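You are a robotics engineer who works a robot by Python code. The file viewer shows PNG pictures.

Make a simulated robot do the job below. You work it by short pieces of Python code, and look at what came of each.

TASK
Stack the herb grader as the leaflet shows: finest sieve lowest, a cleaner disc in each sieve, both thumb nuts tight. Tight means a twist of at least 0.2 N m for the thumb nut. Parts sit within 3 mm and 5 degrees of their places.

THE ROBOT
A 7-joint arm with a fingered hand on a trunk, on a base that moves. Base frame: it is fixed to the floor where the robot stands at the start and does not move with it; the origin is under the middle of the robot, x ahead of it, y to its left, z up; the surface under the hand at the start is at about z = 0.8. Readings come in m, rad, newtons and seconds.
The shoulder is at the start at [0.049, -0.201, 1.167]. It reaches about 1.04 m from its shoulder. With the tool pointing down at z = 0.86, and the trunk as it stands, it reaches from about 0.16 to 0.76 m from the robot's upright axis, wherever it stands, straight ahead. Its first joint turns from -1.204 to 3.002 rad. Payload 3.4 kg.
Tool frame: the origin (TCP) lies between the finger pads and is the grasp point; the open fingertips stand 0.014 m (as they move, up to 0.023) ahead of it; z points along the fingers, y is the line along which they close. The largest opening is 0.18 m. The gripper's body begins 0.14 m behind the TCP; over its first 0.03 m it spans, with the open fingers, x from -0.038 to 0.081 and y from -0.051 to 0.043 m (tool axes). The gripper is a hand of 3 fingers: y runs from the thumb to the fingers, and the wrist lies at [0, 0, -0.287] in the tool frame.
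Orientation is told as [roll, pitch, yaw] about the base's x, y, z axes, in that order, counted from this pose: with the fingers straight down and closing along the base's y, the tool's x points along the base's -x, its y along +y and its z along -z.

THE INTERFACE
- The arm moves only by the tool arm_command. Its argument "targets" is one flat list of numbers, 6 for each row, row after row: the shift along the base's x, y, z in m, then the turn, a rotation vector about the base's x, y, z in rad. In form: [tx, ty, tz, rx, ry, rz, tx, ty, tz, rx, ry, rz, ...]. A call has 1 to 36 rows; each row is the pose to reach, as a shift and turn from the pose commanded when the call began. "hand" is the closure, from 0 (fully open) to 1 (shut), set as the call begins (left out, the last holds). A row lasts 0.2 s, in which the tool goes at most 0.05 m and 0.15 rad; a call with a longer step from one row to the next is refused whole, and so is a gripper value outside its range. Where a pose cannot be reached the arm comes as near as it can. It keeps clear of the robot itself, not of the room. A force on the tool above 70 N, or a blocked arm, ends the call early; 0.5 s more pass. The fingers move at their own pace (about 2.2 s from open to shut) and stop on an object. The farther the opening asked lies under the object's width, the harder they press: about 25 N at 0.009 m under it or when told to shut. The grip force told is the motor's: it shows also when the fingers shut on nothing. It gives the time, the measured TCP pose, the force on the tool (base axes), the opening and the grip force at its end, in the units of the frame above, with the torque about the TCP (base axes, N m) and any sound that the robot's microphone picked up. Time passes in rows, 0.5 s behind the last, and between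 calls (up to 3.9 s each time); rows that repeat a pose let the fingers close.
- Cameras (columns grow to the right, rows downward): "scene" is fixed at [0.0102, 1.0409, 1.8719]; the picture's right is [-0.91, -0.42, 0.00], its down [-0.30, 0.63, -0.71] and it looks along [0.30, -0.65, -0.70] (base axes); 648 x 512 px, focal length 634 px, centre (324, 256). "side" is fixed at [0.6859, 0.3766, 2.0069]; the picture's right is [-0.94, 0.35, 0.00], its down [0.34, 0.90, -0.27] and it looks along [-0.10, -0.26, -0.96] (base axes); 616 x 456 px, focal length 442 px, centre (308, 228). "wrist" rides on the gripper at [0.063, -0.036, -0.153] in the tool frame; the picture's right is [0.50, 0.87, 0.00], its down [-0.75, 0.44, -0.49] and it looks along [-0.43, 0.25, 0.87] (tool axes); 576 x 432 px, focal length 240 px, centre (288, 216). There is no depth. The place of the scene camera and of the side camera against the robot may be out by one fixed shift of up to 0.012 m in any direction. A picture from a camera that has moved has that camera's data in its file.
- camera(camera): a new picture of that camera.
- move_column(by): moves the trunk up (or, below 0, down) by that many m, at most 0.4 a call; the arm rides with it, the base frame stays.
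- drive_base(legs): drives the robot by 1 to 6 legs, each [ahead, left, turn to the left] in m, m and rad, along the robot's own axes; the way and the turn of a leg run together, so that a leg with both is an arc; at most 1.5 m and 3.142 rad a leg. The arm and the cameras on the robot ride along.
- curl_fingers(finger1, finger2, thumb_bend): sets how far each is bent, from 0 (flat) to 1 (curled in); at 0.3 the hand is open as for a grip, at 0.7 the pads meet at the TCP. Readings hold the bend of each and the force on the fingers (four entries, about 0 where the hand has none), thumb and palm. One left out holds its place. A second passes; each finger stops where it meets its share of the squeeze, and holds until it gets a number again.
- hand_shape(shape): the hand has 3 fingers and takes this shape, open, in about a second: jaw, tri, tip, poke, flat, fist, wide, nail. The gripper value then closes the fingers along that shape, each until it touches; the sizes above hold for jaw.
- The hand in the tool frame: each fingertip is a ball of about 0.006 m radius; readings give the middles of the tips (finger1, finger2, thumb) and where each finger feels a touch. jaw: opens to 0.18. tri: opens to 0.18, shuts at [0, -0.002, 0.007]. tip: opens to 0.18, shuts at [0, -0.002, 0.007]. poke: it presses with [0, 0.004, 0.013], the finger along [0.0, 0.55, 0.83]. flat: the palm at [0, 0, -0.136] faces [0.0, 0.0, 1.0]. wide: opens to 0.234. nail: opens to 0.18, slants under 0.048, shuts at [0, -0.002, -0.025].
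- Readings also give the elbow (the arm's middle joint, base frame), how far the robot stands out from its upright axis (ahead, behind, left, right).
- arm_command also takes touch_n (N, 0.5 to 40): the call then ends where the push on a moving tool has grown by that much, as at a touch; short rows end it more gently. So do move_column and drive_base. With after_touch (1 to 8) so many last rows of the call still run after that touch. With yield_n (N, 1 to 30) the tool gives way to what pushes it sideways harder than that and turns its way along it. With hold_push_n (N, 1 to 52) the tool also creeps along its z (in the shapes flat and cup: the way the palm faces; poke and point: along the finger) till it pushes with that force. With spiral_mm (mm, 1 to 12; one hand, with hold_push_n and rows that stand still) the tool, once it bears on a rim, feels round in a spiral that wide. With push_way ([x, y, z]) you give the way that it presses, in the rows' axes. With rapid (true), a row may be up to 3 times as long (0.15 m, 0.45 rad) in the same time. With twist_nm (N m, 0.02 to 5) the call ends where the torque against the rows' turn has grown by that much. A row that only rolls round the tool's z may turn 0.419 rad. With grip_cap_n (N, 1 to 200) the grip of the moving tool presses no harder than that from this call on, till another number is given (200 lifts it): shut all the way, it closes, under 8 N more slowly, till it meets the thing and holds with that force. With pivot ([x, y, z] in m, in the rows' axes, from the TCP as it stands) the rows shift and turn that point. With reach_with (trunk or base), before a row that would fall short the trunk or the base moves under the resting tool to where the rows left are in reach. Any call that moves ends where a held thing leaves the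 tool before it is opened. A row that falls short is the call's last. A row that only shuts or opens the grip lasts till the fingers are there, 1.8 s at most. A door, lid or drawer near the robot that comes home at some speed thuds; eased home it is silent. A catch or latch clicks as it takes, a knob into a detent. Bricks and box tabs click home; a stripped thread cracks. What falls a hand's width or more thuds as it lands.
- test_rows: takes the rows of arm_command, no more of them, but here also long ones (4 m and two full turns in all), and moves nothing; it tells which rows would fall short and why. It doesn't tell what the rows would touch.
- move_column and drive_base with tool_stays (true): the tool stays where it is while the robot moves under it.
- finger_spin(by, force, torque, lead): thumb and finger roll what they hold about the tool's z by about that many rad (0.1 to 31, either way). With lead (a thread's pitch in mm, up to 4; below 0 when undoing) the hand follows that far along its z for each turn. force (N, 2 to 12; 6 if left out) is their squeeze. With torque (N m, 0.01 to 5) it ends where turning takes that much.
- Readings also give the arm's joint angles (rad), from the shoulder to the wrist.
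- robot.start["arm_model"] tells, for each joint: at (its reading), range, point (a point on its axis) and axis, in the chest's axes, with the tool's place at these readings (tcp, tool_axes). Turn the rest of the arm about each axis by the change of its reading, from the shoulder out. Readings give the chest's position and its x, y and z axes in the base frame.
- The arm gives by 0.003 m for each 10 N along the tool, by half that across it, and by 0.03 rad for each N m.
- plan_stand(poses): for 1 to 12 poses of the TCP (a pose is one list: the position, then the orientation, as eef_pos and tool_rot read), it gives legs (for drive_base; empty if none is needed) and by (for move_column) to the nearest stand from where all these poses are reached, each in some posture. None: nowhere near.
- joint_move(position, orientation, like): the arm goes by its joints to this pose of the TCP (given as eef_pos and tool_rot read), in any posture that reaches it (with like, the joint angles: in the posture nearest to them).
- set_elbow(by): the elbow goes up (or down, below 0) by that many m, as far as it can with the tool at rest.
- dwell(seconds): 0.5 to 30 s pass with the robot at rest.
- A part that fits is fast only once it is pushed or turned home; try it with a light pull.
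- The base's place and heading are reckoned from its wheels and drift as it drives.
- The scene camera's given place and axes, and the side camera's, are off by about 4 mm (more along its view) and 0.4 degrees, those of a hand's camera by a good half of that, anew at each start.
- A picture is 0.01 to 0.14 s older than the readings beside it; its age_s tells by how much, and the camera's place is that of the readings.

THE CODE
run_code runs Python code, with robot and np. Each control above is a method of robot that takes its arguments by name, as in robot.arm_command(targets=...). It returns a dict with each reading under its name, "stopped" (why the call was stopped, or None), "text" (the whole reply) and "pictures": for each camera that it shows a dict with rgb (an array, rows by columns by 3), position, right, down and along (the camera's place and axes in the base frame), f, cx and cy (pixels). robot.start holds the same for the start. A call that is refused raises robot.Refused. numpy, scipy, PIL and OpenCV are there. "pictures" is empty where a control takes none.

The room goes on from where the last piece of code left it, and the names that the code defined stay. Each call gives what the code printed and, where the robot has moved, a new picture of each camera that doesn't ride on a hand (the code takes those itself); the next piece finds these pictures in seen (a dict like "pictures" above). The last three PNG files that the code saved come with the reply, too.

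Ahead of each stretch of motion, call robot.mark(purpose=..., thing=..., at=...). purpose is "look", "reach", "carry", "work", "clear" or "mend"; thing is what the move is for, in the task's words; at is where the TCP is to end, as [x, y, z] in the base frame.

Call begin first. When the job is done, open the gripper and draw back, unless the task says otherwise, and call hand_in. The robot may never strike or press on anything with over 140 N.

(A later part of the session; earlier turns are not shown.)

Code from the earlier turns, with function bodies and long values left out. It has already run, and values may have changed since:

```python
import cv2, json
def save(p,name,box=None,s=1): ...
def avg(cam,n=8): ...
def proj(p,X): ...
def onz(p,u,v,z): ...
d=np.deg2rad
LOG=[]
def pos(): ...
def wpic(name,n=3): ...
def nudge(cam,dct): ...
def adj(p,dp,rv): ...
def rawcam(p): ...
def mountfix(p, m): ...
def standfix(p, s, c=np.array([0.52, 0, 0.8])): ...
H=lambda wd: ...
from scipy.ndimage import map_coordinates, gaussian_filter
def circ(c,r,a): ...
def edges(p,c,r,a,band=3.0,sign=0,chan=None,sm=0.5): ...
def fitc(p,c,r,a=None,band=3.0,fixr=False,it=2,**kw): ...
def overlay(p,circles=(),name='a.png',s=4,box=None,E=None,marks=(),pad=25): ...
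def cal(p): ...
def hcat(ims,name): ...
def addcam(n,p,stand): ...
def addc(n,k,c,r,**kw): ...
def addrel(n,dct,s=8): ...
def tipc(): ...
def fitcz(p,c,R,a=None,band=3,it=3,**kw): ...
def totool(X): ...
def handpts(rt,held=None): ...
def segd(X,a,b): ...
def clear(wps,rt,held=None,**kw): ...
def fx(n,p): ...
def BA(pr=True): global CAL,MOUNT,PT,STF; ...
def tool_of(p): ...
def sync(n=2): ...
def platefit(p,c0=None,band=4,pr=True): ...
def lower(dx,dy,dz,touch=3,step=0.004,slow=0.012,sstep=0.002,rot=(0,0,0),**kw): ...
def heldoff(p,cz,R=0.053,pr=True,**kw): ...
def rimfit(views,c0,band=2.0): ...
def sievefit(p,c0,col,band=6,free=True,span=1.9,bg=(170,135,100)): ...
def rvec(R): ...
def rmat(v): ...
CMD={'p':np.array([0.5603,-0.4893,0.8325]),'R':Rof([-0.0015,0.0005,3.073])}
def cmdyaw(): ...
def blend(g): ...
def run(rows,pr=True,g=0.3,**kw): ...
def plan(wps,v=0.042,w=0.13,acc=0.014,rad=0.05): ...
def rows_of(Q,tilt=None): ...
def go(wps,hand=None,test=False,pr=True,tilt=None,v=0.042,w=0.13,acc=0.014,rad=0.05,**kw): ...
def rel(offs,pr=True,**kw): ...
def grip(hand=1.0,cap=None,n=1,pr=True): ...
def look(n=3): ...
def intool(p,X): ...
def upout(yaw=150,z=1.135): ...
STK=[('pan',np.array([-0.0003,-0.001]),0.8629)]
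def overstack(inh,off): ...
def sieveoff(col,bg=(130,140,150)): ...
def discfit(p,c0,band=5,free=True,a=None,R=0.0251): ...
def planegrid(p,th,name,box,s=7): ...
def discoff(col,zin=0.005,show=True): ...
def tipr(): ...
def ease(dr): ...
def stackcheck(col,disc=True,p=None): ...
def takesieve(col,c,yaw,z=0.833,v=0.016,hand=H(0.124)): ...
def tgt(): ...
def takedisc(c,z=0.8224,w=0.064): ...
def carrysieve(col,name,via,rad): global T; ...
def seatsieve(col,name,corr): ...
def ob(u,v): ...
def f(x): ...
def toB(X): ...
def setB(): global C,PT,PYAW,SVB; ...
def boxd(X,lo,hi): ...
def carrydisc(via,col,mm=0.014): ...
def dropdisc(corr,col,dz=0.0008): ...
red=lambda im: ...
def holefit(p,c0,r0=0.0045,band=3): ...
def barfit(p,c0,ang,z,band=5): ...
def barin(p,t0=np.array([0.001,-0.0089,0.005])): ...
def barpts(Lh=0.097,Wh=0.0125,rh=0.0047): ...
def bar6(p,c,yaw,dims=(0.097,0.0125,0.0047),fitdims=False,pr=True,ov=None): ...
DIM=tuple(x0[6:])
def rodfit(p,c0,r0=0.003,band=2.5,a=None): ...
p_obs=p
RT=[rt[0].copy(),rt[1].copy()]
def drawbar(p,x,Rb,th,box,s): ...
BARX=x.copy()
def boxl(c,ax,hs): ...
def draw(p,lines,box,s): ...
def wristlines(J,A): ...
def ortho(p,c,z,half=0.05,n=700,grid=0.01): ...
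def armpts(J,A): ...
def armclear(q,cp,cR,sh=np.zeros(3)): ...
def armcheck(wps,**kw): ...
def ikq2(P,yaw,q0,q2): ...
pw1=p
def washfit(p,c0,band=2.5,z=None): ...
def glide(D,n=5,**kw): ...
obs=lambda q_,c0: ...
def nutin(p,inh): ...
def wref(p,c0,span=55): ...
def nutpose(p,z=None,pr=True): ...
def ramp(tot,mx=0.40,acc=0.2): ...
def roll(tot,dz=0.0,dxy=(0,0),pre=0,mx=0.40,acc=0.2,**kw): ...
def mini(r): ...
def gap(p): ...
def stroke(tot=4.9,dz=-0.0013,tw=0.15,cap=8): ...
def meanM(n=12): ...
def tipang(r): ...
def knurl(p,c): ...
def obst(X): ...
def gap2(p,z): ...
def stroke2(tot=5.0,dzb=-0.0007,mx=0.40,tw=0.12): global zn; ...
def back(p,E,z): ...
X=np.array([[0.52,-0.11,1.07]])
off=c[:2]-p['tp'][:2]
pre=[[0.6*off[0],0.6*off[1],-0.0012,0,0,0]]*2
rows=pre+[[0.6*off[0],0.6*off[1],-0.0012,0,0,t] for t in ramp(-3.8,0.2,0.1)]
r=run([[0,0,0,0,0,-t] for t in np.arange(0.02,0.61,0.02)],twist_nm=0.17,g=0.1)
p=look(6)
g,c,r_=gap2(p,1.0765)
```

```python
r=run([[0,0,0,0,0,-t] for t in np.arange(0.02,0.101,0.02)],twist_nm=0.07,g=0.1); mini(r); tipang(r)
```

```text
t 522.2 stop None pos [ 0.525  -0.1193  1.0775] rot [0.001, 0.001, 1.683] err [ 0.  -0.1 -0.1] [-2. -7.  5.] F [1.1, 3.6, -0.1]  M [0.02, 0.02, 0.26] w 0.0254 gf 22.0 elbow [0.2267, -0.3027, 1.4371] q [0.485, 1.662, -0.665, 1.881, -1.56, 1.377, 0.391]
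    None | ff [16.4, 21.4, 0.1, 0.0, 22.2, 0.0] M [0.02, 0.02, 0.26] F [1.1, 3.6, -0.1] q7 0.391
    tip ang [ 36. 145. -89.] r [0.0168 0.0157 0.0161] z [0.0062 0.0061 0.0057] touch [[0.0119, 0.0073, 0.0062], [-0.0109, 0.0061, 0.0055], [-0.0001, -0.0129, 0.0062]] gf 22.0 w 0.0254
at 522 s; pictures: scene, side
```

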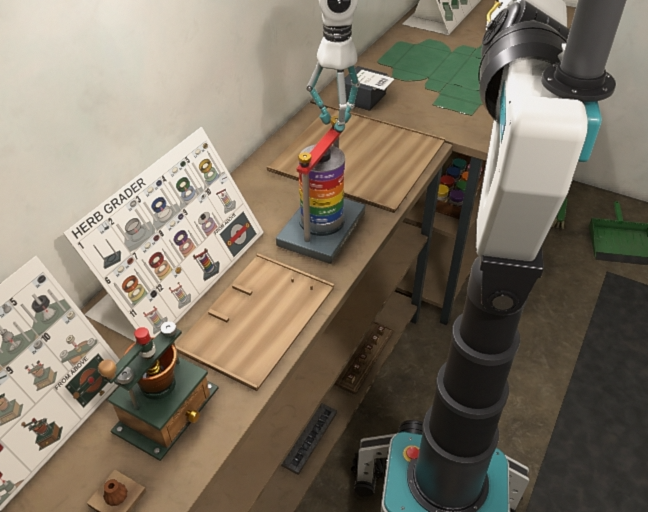

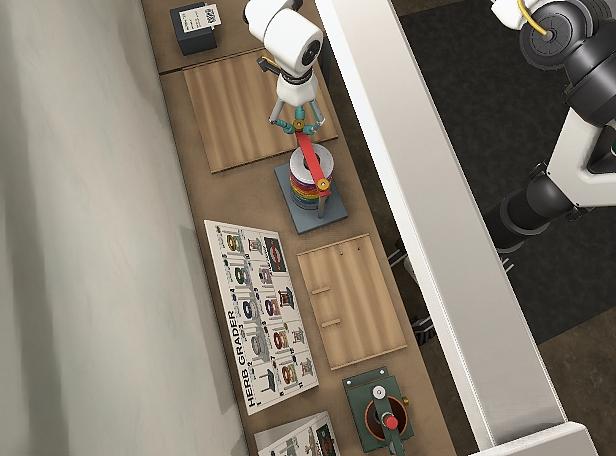

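```python
robot.mark(purpose='clear',thing='thumb nut',at=[0.525,-0.1193,1.11])
r=run([[0]*6]*2,hand=H(0.038),grip_cap_n=8); mini(r); tipang(r)
p=look(6); g,c,r_=gap2(p,1.0765); print('gap',g,'tool',intool(p,c),r_); NUT1=c.copy()
assert max(r['finger forces'])<1.5
yk=d(100); T=np.array([0.5268,0.0416])
wps=upout(97,1.115)+[[T[0],T[1],1.115,yk],[T[0],T[1],1.095,yk]]; rad=[0.02,0.015]
robot.mark(purpose='reach',thing='thumb nut',at=[0.5268,0.0416,1.078])
r=go(wps,rad=rad)
p=look(6); c,r_=nutpose(p,1.0765); off=c[:2]-p['tp'][:2]; er=(pos()-CMD['p']); print(off,er)
assert np.linalg.norm(off)<0.004
r=glide([off[0]+0.5*er[0],off[1]+0.5*er[1],1.0784-CMD['p'][2]],4)
p=look(6); c,r_=nutpose(p,1.0765); off=c[:2]-p['tp'][:2]; print(off,p['tp'])
overlay(p,[(c,0.0133)],'a.png',s=8,pad=20)
```

```text
t 523.5 stop None pos [ 0.5242 -0.1198  1.0756] rot [0.004, 0.002, 1.673] err [-0.8 -0.6 -2. ] [-3. -4. -6.] F [0.1, -0.4, 0.1] [0.58, 1.38, 0.53] M [0.01, -0.03, 0.0] w 0.0385 gf 0.1 elbow [0.2273, -0.3027, 1.4402] q [0.485, 1.662, -0.665, 1.881, -1.56, 1.379, 0.4]
    None | ff [0.1, 0.0, 0.0, 0.0, 0.0, 0.0] M [0.01, -0.03, 0.0] F [0.1, -0.4, 0.1] q7 0.4
    tip ang [ 30. 149. -92.] r [0.0253 0.0257 0.0255] z [0.0075 0.0076 0.0075] touch None gf 0.1 w 0.0385
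gap 2.8 tool [-0.0027 -0.0006  0.0008] 0.013175134010283389
t 525.8 stop None pos [0.5236 0.0406 1.0946] rot [0.001, 0.003, 1.74] err [-3.2 -1.  -0.4] [-3.  0. -5.] F [-0.8, -0.3, -0.1]  M [0.02, 0.0, -0.03] w 0.0382 gf 0.0 elbow [0.3248, -0.2419, 1.3026] q [0.702, 1.168, -0.595, 2.012, -1.801, 1.833, 0.726]
nut [0.5277 0.0412 1.0765] 0.01291 0.95 tool [-0.0004 -0.0032  0.0169]
[0.003  0.0009] [-0.0022 -0.0007 -0.0003]
t 526.9 stop None pos [0.5263 0.0431 1.0782] rot [0.002, 0.003, 1.74] err [-1.5  1.3 -0.2] [-2.  1. -4.] F [1.4, 0.2, 0.2]  M [0.0, 0.03, -0.01] w 0.0382 gf 0.0 elbow [0.3258, -0.2388, 1.2986] q [0.682, 1.161, -0.609, 1.998, -1.827, 1.805, 0.716]
nut [0.5264 0.0417 1.0765] 0.01296 0.97 tool [-0.0001  0.0007  0.0013]
[-0.0007 -0.0001] [0.5271 0.0418 1.0778]
at 527 s; pictures: scene, side, a.png
```

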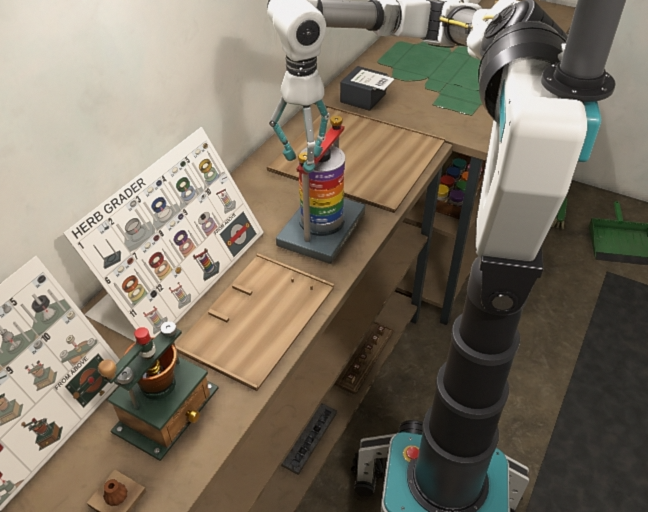

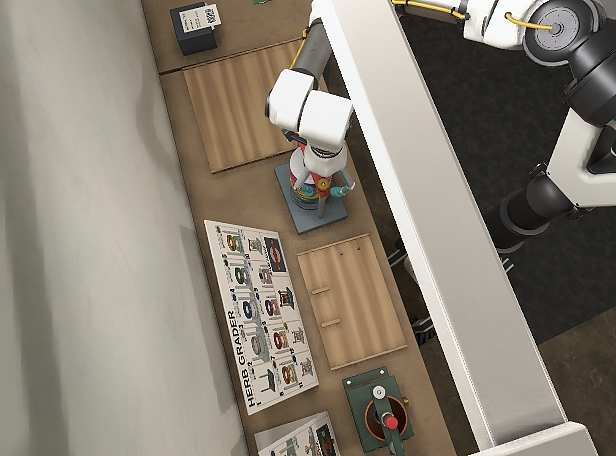

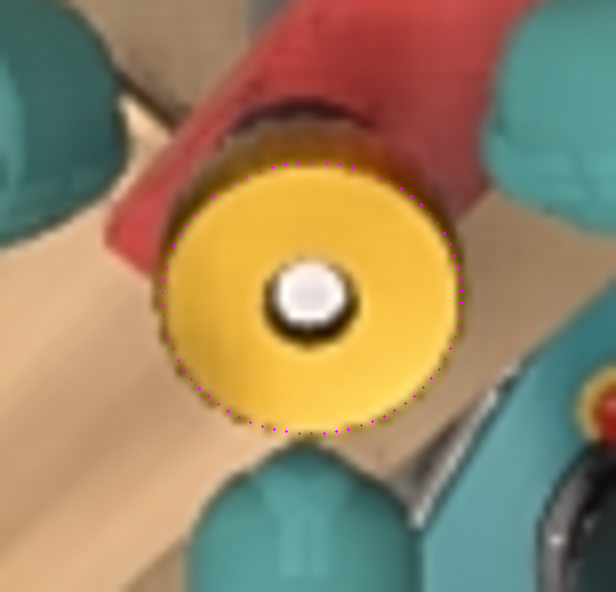

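```python
robot.mark(purpose='work',thing='thumb nut',at=[0.5268,0.0416,1.078])
r=rel([[-0.001,0.0003,-0.0002]]*6,hand=H(0.016),grip_cap_n=22,g=0.1); mini(r); tipang(r)
T_=np.array(r['fingertips']); A_=np.rad2deg(np.arctan2(T_[:,1],T_[:,0]))
if abs(A_[0]-30)<8 and abs(A_[1]-150)<8 and min(r['finger forces'][0],r['finger forces'][1],r['finger forces'][4])>15:
    r=run([[0,0,0,0,0,-t] for t in np.arange(0.02,0.51,0.02)],twist_nm=0.23,g=0.1); mini(r); tipang(r)
```

```text
t 528.6 stop None pos [0.5277 0.0423 1.0787] rot [0.0, -0.001, 1.744] err [ 1.4 -0.2  0.6] [ 3. -0.  1.] F [2.1, 1.9, -0.9] [0.87, 0.61, -0.08] M [-0.01, 0.01, 0.04] w 0.0275 gf 21.5 elbow [0.3258, -0.2388, 1.2986] q [0.682, 1.161, -0.609, 1.998, -1.827, 1.803, 0.714]
    None | ff [19.1, 17.2, 0.1, 0.0, 18.4, 0.1] M [-0.01, 0.01, 0.04] F [2.1, 1.9, -0.9] q7 0.714
    tip ang [ 26. 150. -92.] r [0.0179 0.0161 0.0148] z [0.0059 0.0066 0.0043] touch [[0.0134, 0.0075, 0.0053], [-0.0109, 0.007, 0.0058], [0.0007, -0.0121, 0.0049]] gf 21.5 w 0.0275
t 534.2 stop stopped in row 20: the torque grew by the amount asked; the  pos [0.5285 0.0395 1.0787] rot [0.001, -0.004, 1.386] err [0. 0. 0.] [0. 0. 0.] F [0.1, 1.6, -1.2]  M [0.02, -0.01, 0.29] w 0.0271 gf 21.9 elbow [0.3214, -0.2379, 1.2986] q [0.661, 1.157, -0.585, 2.0, -1.831, 1.806, 1.065]
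    stopped in row 20: the torque grew by the amount asked; the commanded pose is now the measured one | ff [19.2, 20.6, 0.0, 0.0, 19.9, 0.0] M [0.02, -0.01, 0.29] F [0.1, 1.6, -1.2] q7 1.065
    tip ang [ 32. 143. -90.] r [0.0169 0.016  0.015 ] z [0.0058 0.006  0.0053] touch [[0.0114, 0.0073, 0.0057], [-0.0115, 0.0078, 0.006], [-0.0004, -0.0133, 0.0047]] gf 21.9 w 0.0271
at 534 s; pictures: scene, side
```

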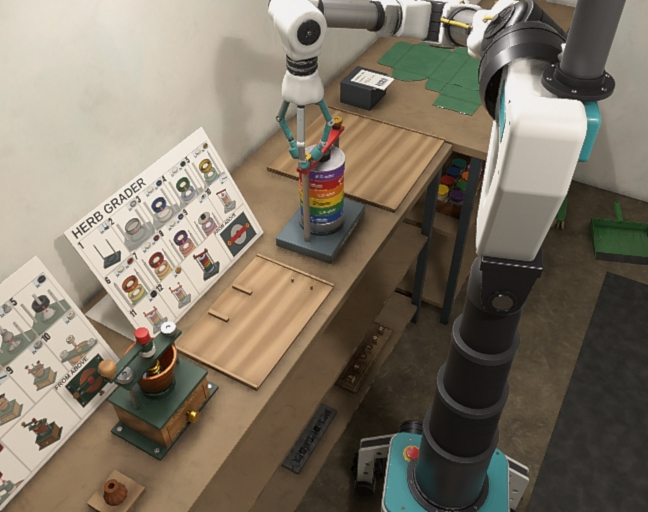

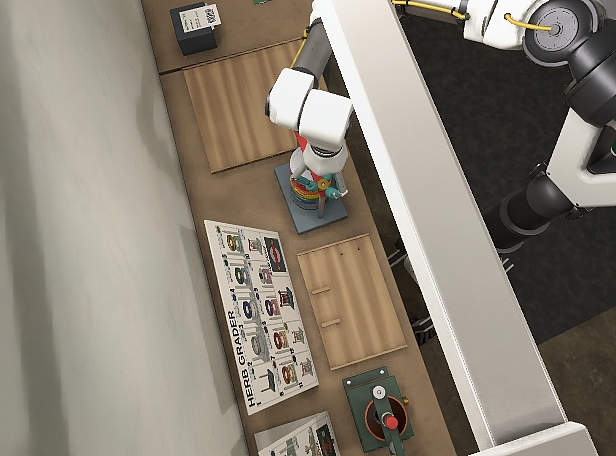

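```python
robot.mark(purpose='clear',thing='thumb nut',at=[0.44,-0.13,1.19])
r=run([[0]*6]*2,hand=H(0.04),grip_cap_n=8); mini(r); tipang(r)
assert max(r['finger forces'])<1.5
yk=cmdyaw(); wps=[[CMD['p'][0],CMD['p'][1],1.16,yk],[0.44,-0.13,1.19,d(45)]]
assert clear(wps,0.03,rad=0.04)>0.0 and go(wps,test=True,rad=0.04)
r=go(wps,rad=0.04,hand=H(0.08))
p=look(8); pfin=p; save(p,'a.png',s=2)
pS=fx('S',avg('scene',12)); pD=fx('D',avg('side',12))
save(pS,'b.png',box=(270,105,370,265),s=7); save(pD,'c.png',box=(265,110,360,240),s=8)
```

```text
t 535.6 stop None pos [0.5284 0.0393 1.079 ] rot [0.002, -0.003, 1.375] err [-0.1 -0.2  0.3] [ -1.   1. -11.] F [0.5, 0.3, 0.4] [0.09, 0.29, -0.05] M [0.0, 0.02, 0.02] w 0.0401 gf 0.1 elbow [0.3214, -0.2379, 1.2986] q [0.661, 1.157, -0.583, 1.998, -1.831, 1.808, 1.073]
    None | ff [0.1, 0.0, 0.0, 0.0, 0.1, 0.0] M [0.0, 0.02, 0.02] F [0.5, 0.3, 0.4] q7 1.073
    tip ang [ 32. 149. -89.] r [0.0254 0.0256 0.026 ] z [0.0064 0.0063 0.0068] touch None gf 0.1 w 0.0401
10 rows {'rod2top': (0.015, [0.53, 0.04, 1.08]), 'stack': (0.038, [0.53, 0.04, 1.08]), 'bar': (0.011, [0.53, 0.04, 1.08]), 'nut2': (0.005, [0.53, 0.04, 1.08])}
10 every row is in reach
t 538.2 stop None pos [ 0.4389 -0.1297  1.1912] rot [-0.005, -0.001, 0.785] err [-1.1  0.3  1.2] [-3. -4. -0.] F [-0.5, -0.2, -0.5]  M [0.01, -0.01, 0.03] w 0.0799 gf 0.2 elbow [0.1261, -0.3042, 1.5318] q [0.77, 1.997, -0.81, 2.112, -1.325, 1.417, 1.248]
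at 538 s; pictures: scene, side, a.png, b.png, c.png
```

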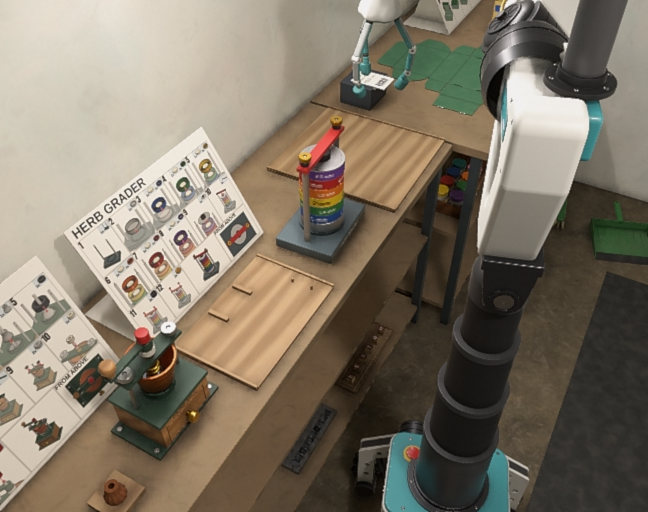

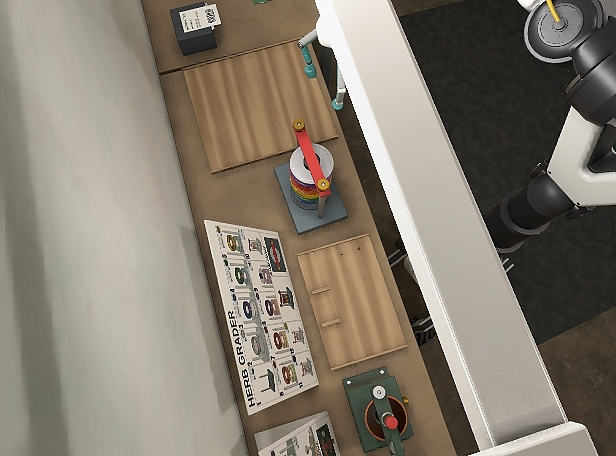

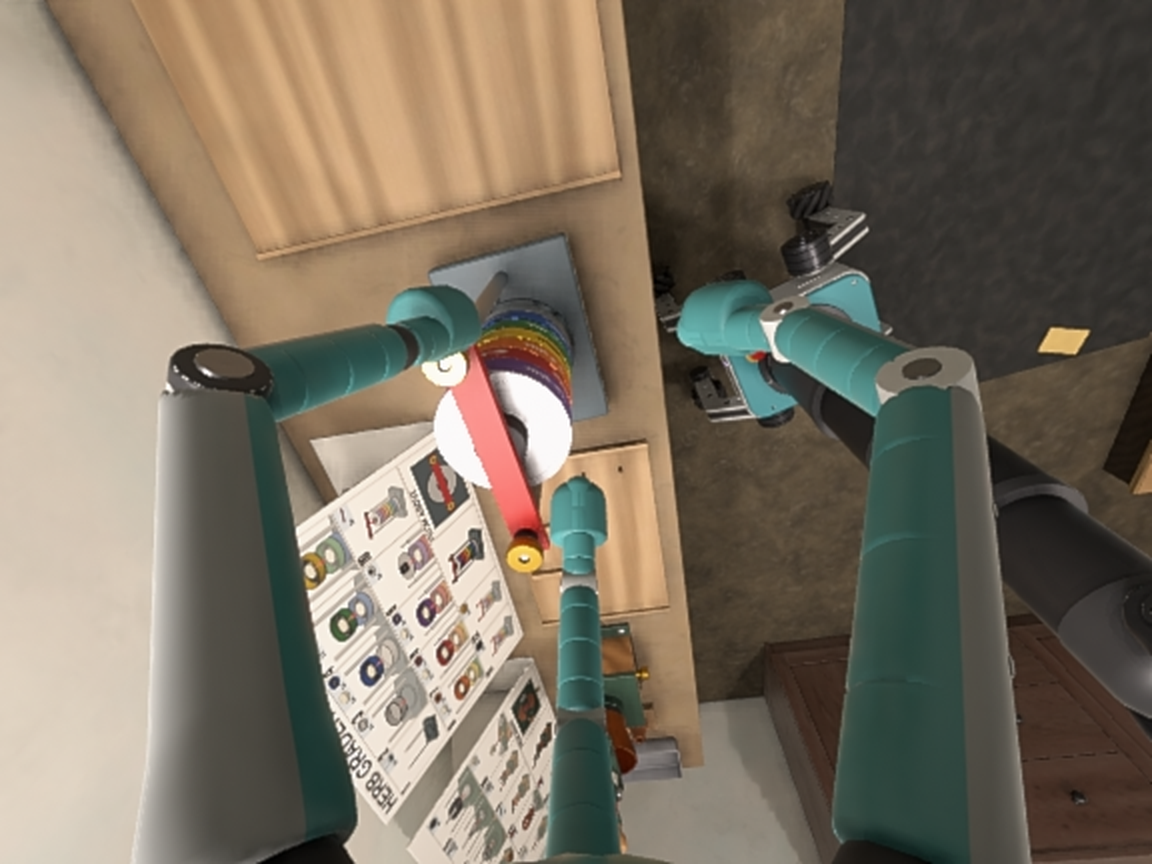

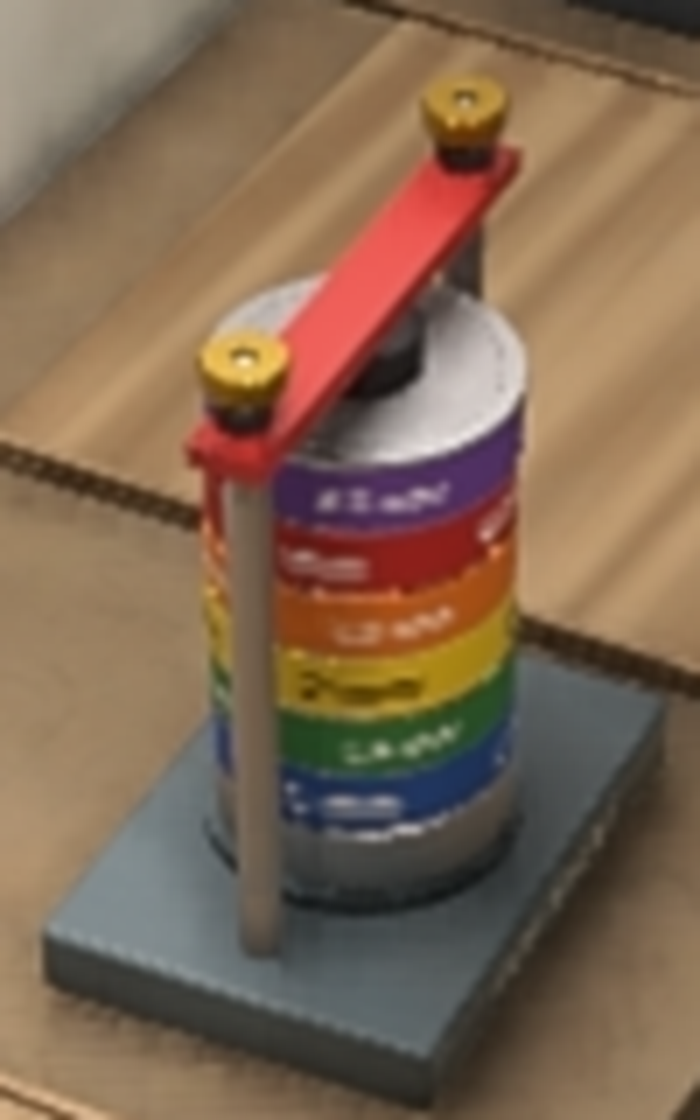

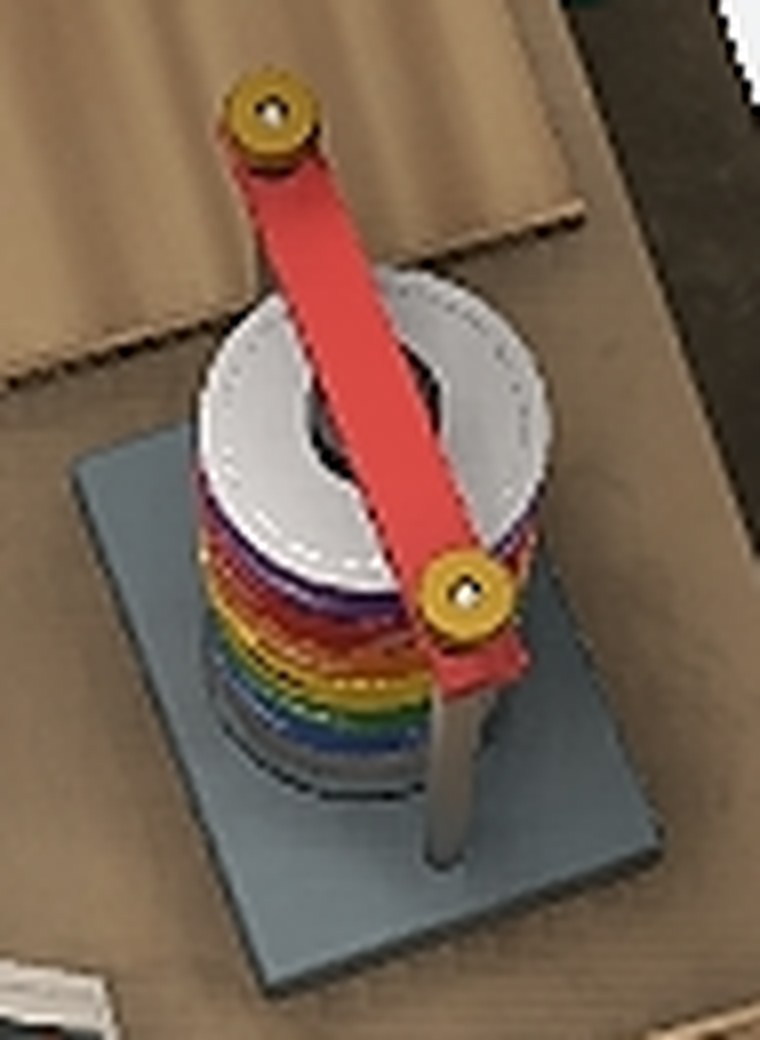

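```python
for nm,q_ in(('wrist',pfin),('side',pD)):
    ns=[fitc(q_,np.r_[t[:2],1.0765],0.004 if nm=='wrist' else 0.0135,band=2.5,it=3,**({'sign':-1} if nm=='wrist' else {}))for t in RT]
    mid=(ns[0][0]+ns[1][0])/2
    cl,rl,E,q=fitc(q_,[0.525,-0.037,1.025],0.0522,band=2.5,it=3,fixr=True,sign=1,chan=lambda im:im[...,2])
    print(nm,[(n[0],round(n[3],2)) for n in ns],'lid',cl,round(q,2),'lid-mid',cl[:2]-mid[:2])
bar6(pfin,BARX[:3],BARX[5],DIM)
hcat([robot.start['pictures']['scene']['rgb'],pS['rgb']],'a.png'); hcat([robot.start['pictures']['side']['rgb'],pD['rgb']],'b.png')
print([ (l['t'],l.get('sound')) for l in LOG if l.get('sound')], max(np.linalg.norm(l['force']) for l in LOG if 'force' in l))
```

```text
wrist [(array([ 0.5255, -0.1191,  1.0765]), np.float64(0.67)), (array([0.5282, 0.0416, 1.0765]), np.float64(0.68))] lid [ 0.5239 -0.0389  1.025 ] 0.6 lid-mid [-0.0029 -0.0001]
side [(array([ 0.5245, -0.1186,  1.0765]), np.float64(0.87)), (array([0.5264, 0.0422, 1.0765]), np.float64(0.93))] lid [ 0.5238 -0.0357  1.025 ] 0.81 lid-mid [-0.0016  0.0025]
bar c [ 0.5221 -0.0461  1.0605] roll,pitch,yaw [-5.4   2.86 87.71] dims [0.0969 0.0131 0.0045] q 0.43 
  holes [array([ 0.5187, -0.1259,  1.0645]), array([0.5255, 0.0337, 1.0565])] tool [-0.0591 -0.0522  0.1265] [-0.1765  0.0562  0.134 ]
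[] 12.182364302548173
at 538 s; pictures: a.png, b.png
```

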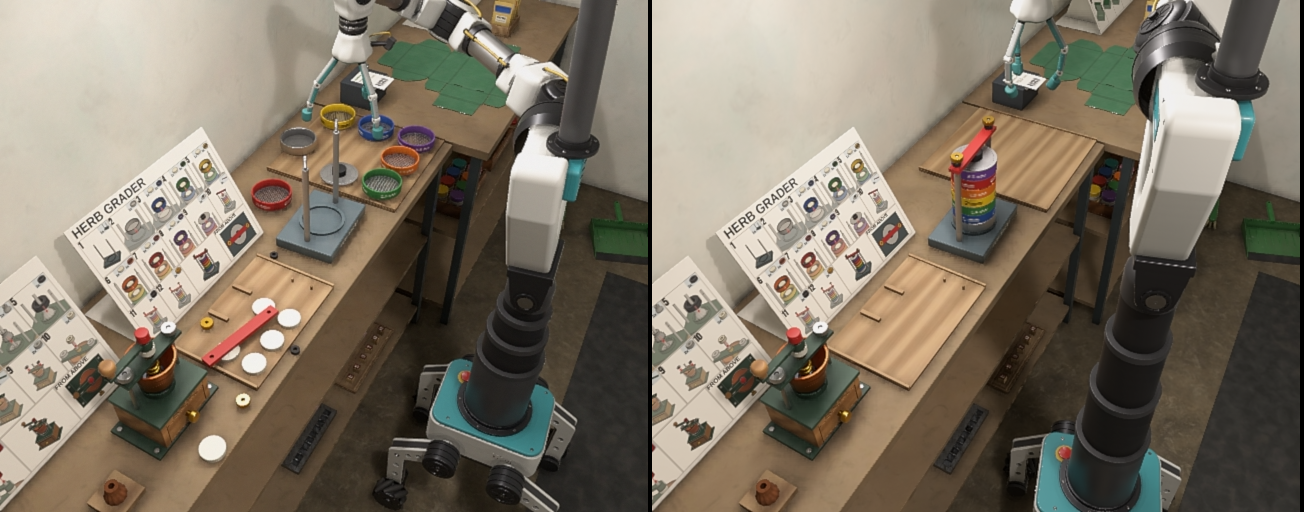

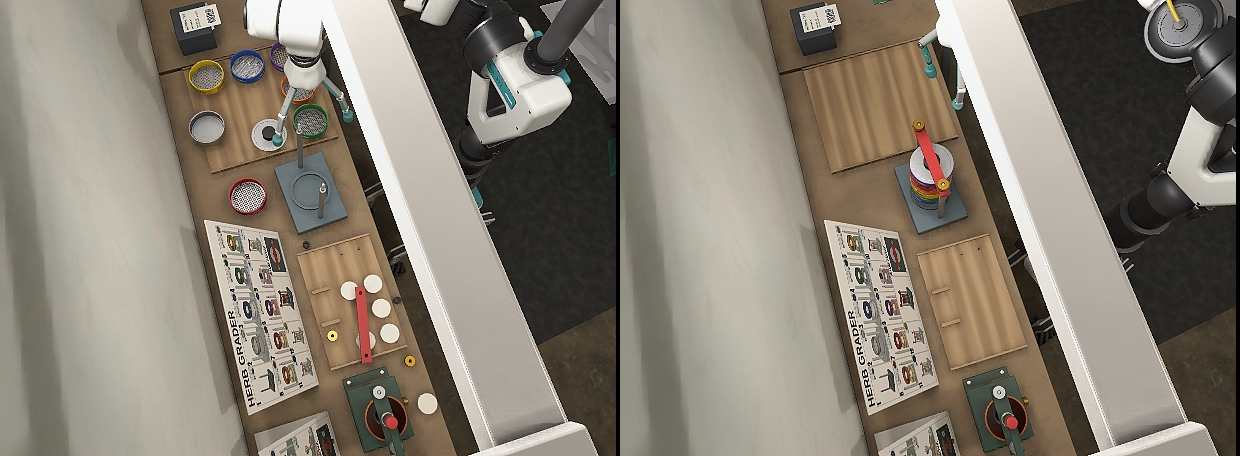

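```python
# lid against both rod tops in the close wrist picture taken before the bar went on
for z in(1.0235,1.025):
    cl,rl,E,q=fitc(p_obs,[0.525,-0.037,z],0.0525,a=np.r_[np.linspace(-80,35,70)],band=3,it=3,fixr=True,sign=1,chan=lambda im:im[...,2]); print('p_obs lid',cl,round(q,2),'lid-mid',cl[:2]-(RT[0]+RT[1])[:2]/2)
ck,rk,E,q=fitc(p_obs,[0.525,-0.037,1.043],0.0194,a=np.linspace(-90,10,40),band=3,it=3,fixr=True); print('knob',ck,q)
pS=fx('S',avg('scene',30)); pD=fx('D',avg('side',30))
def sil(p,c,r,zs,band=2.2):
    im=gaussian_filter(p['rgb'].astype(float),(0.4,0.4,0)); v=p['position'][:2]-c[:2]; D=np.linalg.norm(v); v/=D; t=np.array([-v[1],v[0]]); out=[]
    for s_ in(-1,1):
        n=v*(r/D)+s_*t*np.sqrt(1-(r/D)**2); o=np.arange(-band,band+.01,0.05)*0.0022; G=[]
        for z in zs:
            X=np.c_[c[:2]+(r+o)[:,None]*n,np.full(len(o),z)]; sm=lambda dd:np.stack([map_coordinates(im[...,k],(proj(p,X+np.r_[dd*n,0])-0.5)[:,::-1].T,order=3) for k in range(3)],-1)
            G.append(sm(0.0011)-sm(-0.0011))
        g=np.linalg.norm(np.mean(G,0),axis=1); out.append(o[g.argmax()])
    return (out[1]-out[0])/2*1000,(out[1]+out[0])/2*1000,t
MID=(RT[0]+RT[1])[:2]/2
for nm,q_ in(('scene',pS),('side',pD)):
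    print(nm)
    for (name,off,zr) in STK[:7]:
        a,b,t=sil(q_,MID,0.053,np.linspace(zr-0.02,zr-0.005,8)); print(f'  {name:7s} lateral {a:5.1f} radius err {b:5.1f}  earlier {1000*off@t:5.1f}')
    for z0 in(0.85,0.92,1.0):
        a,b,t=sil(q_,RT[1][:2],0.007,np.linspace(z0-0.015,z0+0.015,12),band=1.8); print(f'  rod2 z{z0} lateral {a:5.1f} {b:5.1f}',t)
    for t_ in RT:
        c_,r_,E,qq=fitc(q_,np.r_[t_[:2],1.0765],0.0135,band=2,it=3); print('  nut',round(1000*(c_[:2]-t_[:2])@t,1))
```

```text
p_obs lid [ 0.5243 -0.037   1.0235] 1.0 lid-mid [-0.0017  0.0012]
p_obs lid [ 0.524  -0.0373  1.025 ] 1.0 lid-mid [-0.002  0.001]
knob [ 0.5242 -0.0373  1.043 ] 0.8
scene
  pan     lateral  -0.9 radius err  -3.9  earlier   0.7
  blue    lateral   0.4 radius err  -0.9  earlier   1.2
  green   lateral  -1.2 radius err  -2.6  earlier   1.0
  yellow  lateral   2.7 radius err  -2.1  earlier   2.6
  orange  lateral   1.7 radius err  -1.7  earlier   0.3
  red     lateral   0.5 radius err  -1.0  earlier   0.3
  purple  lateral   0.5 radius err  -2.5  earlier   1.8
  rod2 z0.85 lateral   0.2   0.6 [-0.8903 -0.4553]
  rod2 z0.92 lateral   0.5   0.7 [-0.8903 -0.4553]
  rod2 z1.0 lateral  -1.6   2.4 [-0.8903 -0.4553]
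  nut -1.1
  nut 0.9
side
  pan     lateral   0.8 radius err   4.0  earlier  -0.1
  blue    lateral  -0.2 radius err  -4.3  earlier  -0.5
  green   lateral  -0.3 radius err  -1.7  earlier   1.2
  yellow  lateral  -0.8 radius err  -0.4  earlier   1.3
  orange  lateral   3.2 radius err  -0.1  earlier   1.6
  red     lateral   2.1 radius err  -2.8  earlier   1.0
  purple  lateral   2.9 radius err  -0.5  earlier   2.6
  rod2 z0.85 lateral  -0.1  -1.2 [-0.8951  0.4458]
  rod2 z0.92 lateral   0.6   0.2 [-0.8951  0.4458]
  rod2 z1.0 lateral   0.3   0.1 [-0.8951  0.4458]
  nut 0.0
  nut 0.8
at 538 s; pictures: none, as the robot has not moved
```

```python
def unroll(p,a0,a1,z0=0.83,z1=1.03,r=0.053,sc=4000):
    A=np.deg2rad(np.arange(a0,a1,np.rad2deg(1/sc/r))); Z=np.arange(z1,z0,-1/sc); AA,ZZ=np.meshgrid(A,Z)
    X=np.c_[MID[0]+r*np.cos(AA.ravel()),MID[1]+r*np.sin(AA.ravel()),ZZ.ravel()]
    U=(proj(p,X).reshape(*AA.shape,2)-0.5).astype(np.float32); im=cv2.remap(p['rgb'],U[...,0],U[...,1],cv2.INTER_CUBIC)
    for k in range(7):
        v=int((z1-(0.8629+0.02605*k))*sc); im[v,::6]=(255,0,255)
    return im
ims=[]
for nm in('pw1','pfin','pw2','pS','pn2'):
    q_=globals()[nm]; v=q_['position']-np.r_[MID,0.94]; az=np.rad2deg(np.arctan2(v[1],v[0])); print(nm,q_['position'],round(az),'elev',round(np.rad2deg(np.arctan2(v[2],np.linalg.norm(v[:2])-0.053))))
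    if nm!='pn2': ims.append(unroll(q_,az-70,az+70))
hcat(ims[:2],'a.png'); hcat(ims[2:],'b.png')
```

```text
pw1 [0.5788 0.165  1.0097] 75 elev 24
pfin [ 0.4211 -0.2007  1.3435] -123 elev 71
pw2 [0.3758 0.3943 1.0198] 109 elev 11
pS [0.0181 1.0373 1.8649] 115 elev 39
pn2 [0.4356 0.4109 1.0159] 101 elev 11
at 538 s; pictures: a.png, b.png
```

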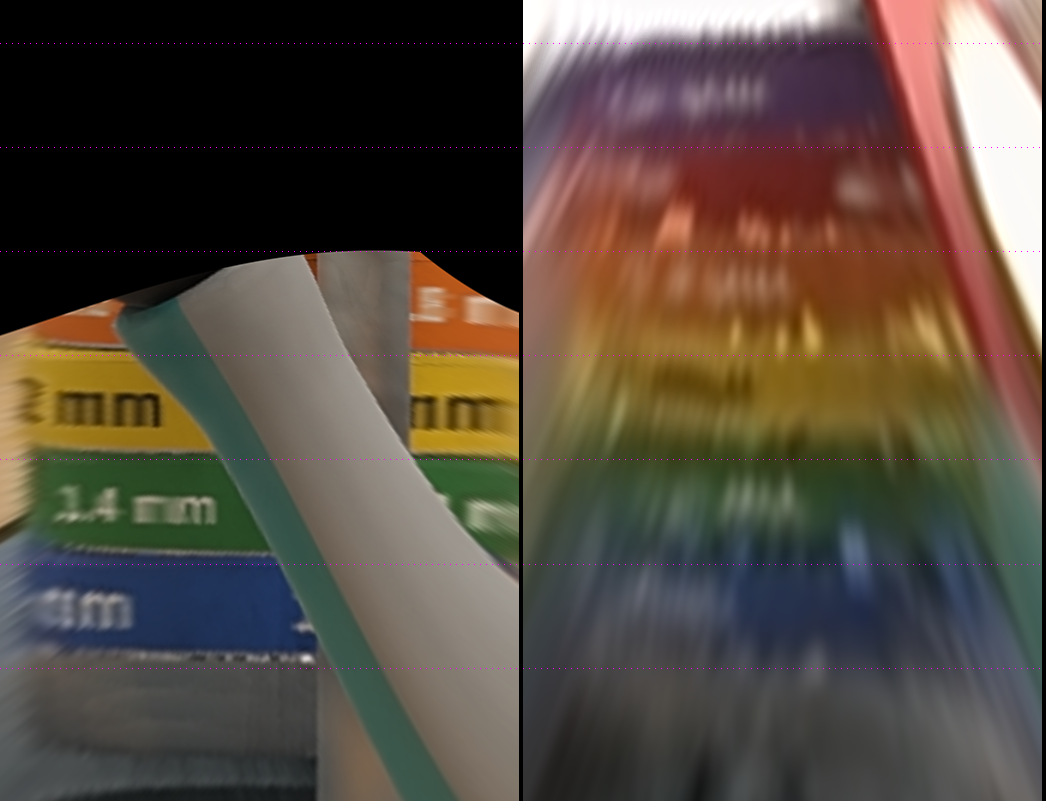

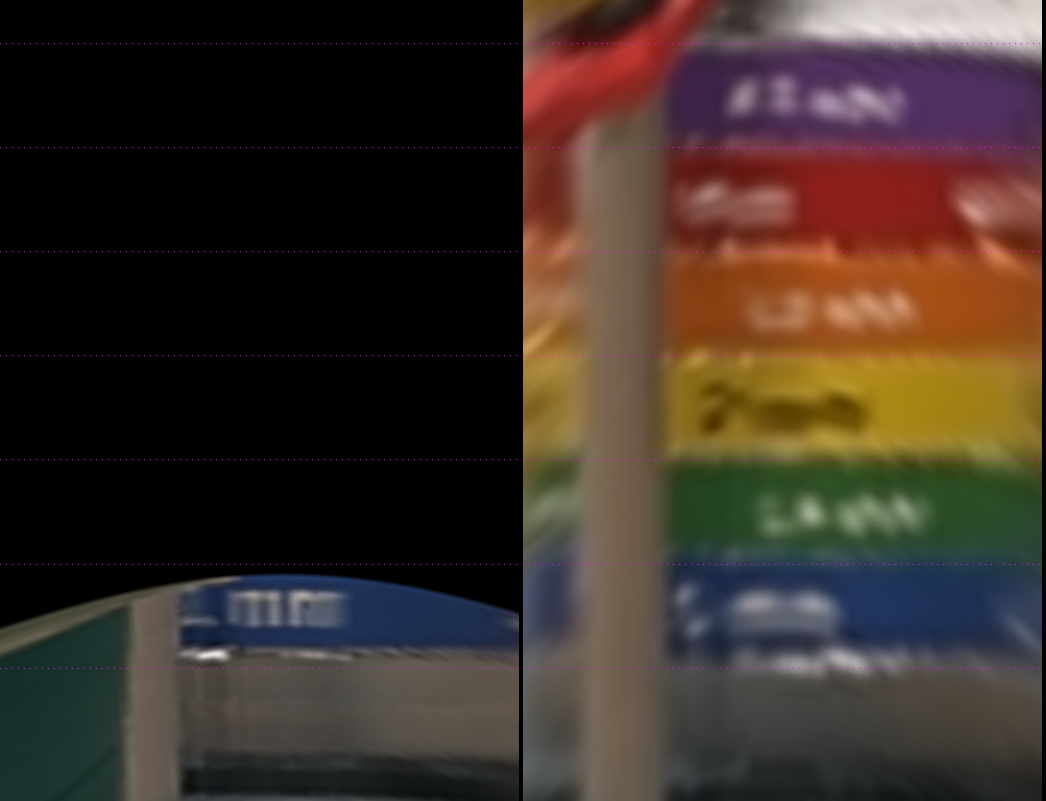

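```python
def strip(p,c,r,s_,z0=0.83,z1=1.03,half=0.008,sc=4000,mag=6):
    v=p['position'][:2]-c[:2]; D=np.linalg.norm(v); v/=D; t=np.array([-v[1],v[0]]); n=v*(r/D)+s_*t*np.sqrt(1-(r/D)**2)
    o=np.arange(-half,half,1/sc/mag); Z=np.arange(z1,z0,-1/sc); OO,ZZ=np.meshgrid(o,Z)
    X=np.c_[c[0]+(r+OO.ravel())*n[0],c[1]+(r+OO.ravel())*n[1],ZZ.ravel()]
    U=(proj(p,X).reshape(*OO.shape,2)-0.5).astype(np.float32); im=cv2.remap(p['rgb'],U[...,0],U[...,1],cv2.INTER_CUBIC)
    for k in(-3,0,3): im[::8,int((half+k*0.001)*sc*mag)]=(255,0,255) if k else (255,255,255)
    cv2.putText(im,f'n {np.rad2deg(np.arctan2(n[1],n[0])):.0f}',(5,15),0,0.5,(255,255,255),1); return im
hcat([strip(pw1,MID,0.053,-1),strip(pfin,MID,0.053,-1),strip(pw1,RT[1][:2],0.0,-1,half=0.010,mag=5)],'a.png')
hcat([strip(pS,MID,0.053,-1),strip(pS,MID,0.053,1),strip(pD,MID,0.053,-1),strip(pD,MID,0.053,1)],'b.png')
```

```text
at 538 s; pictures: a.png, b.png
```

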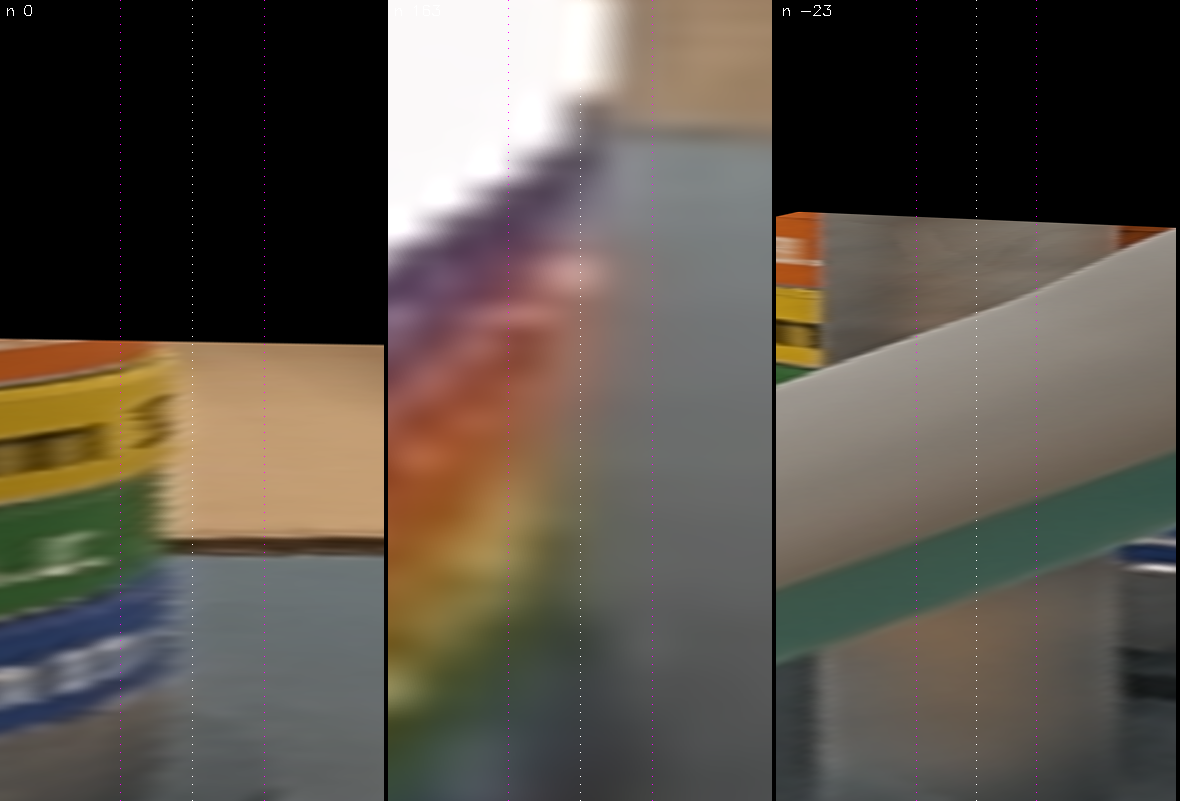

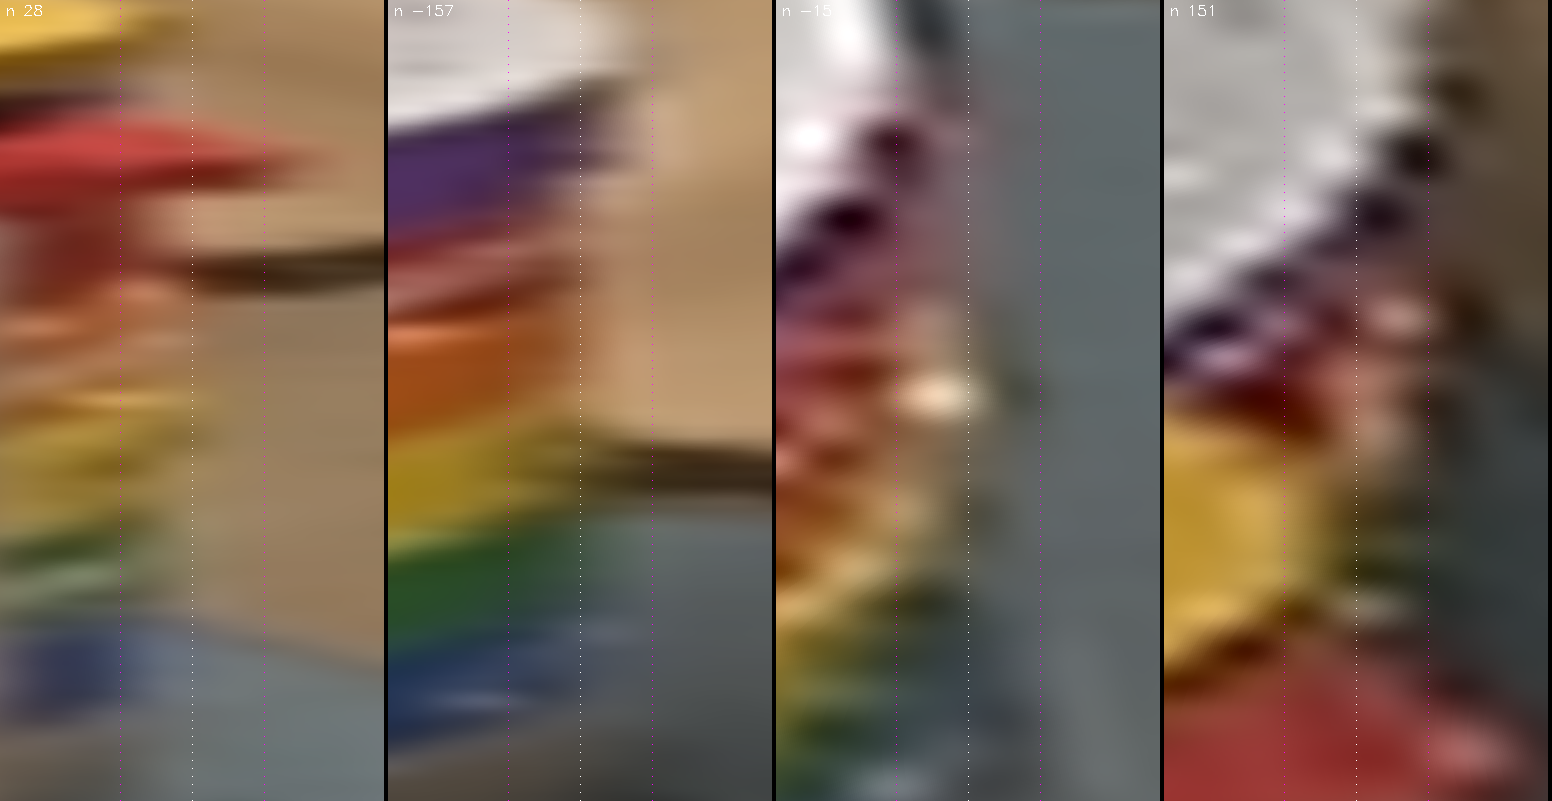

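Request:
hand_in()

```text
Handed in.
```

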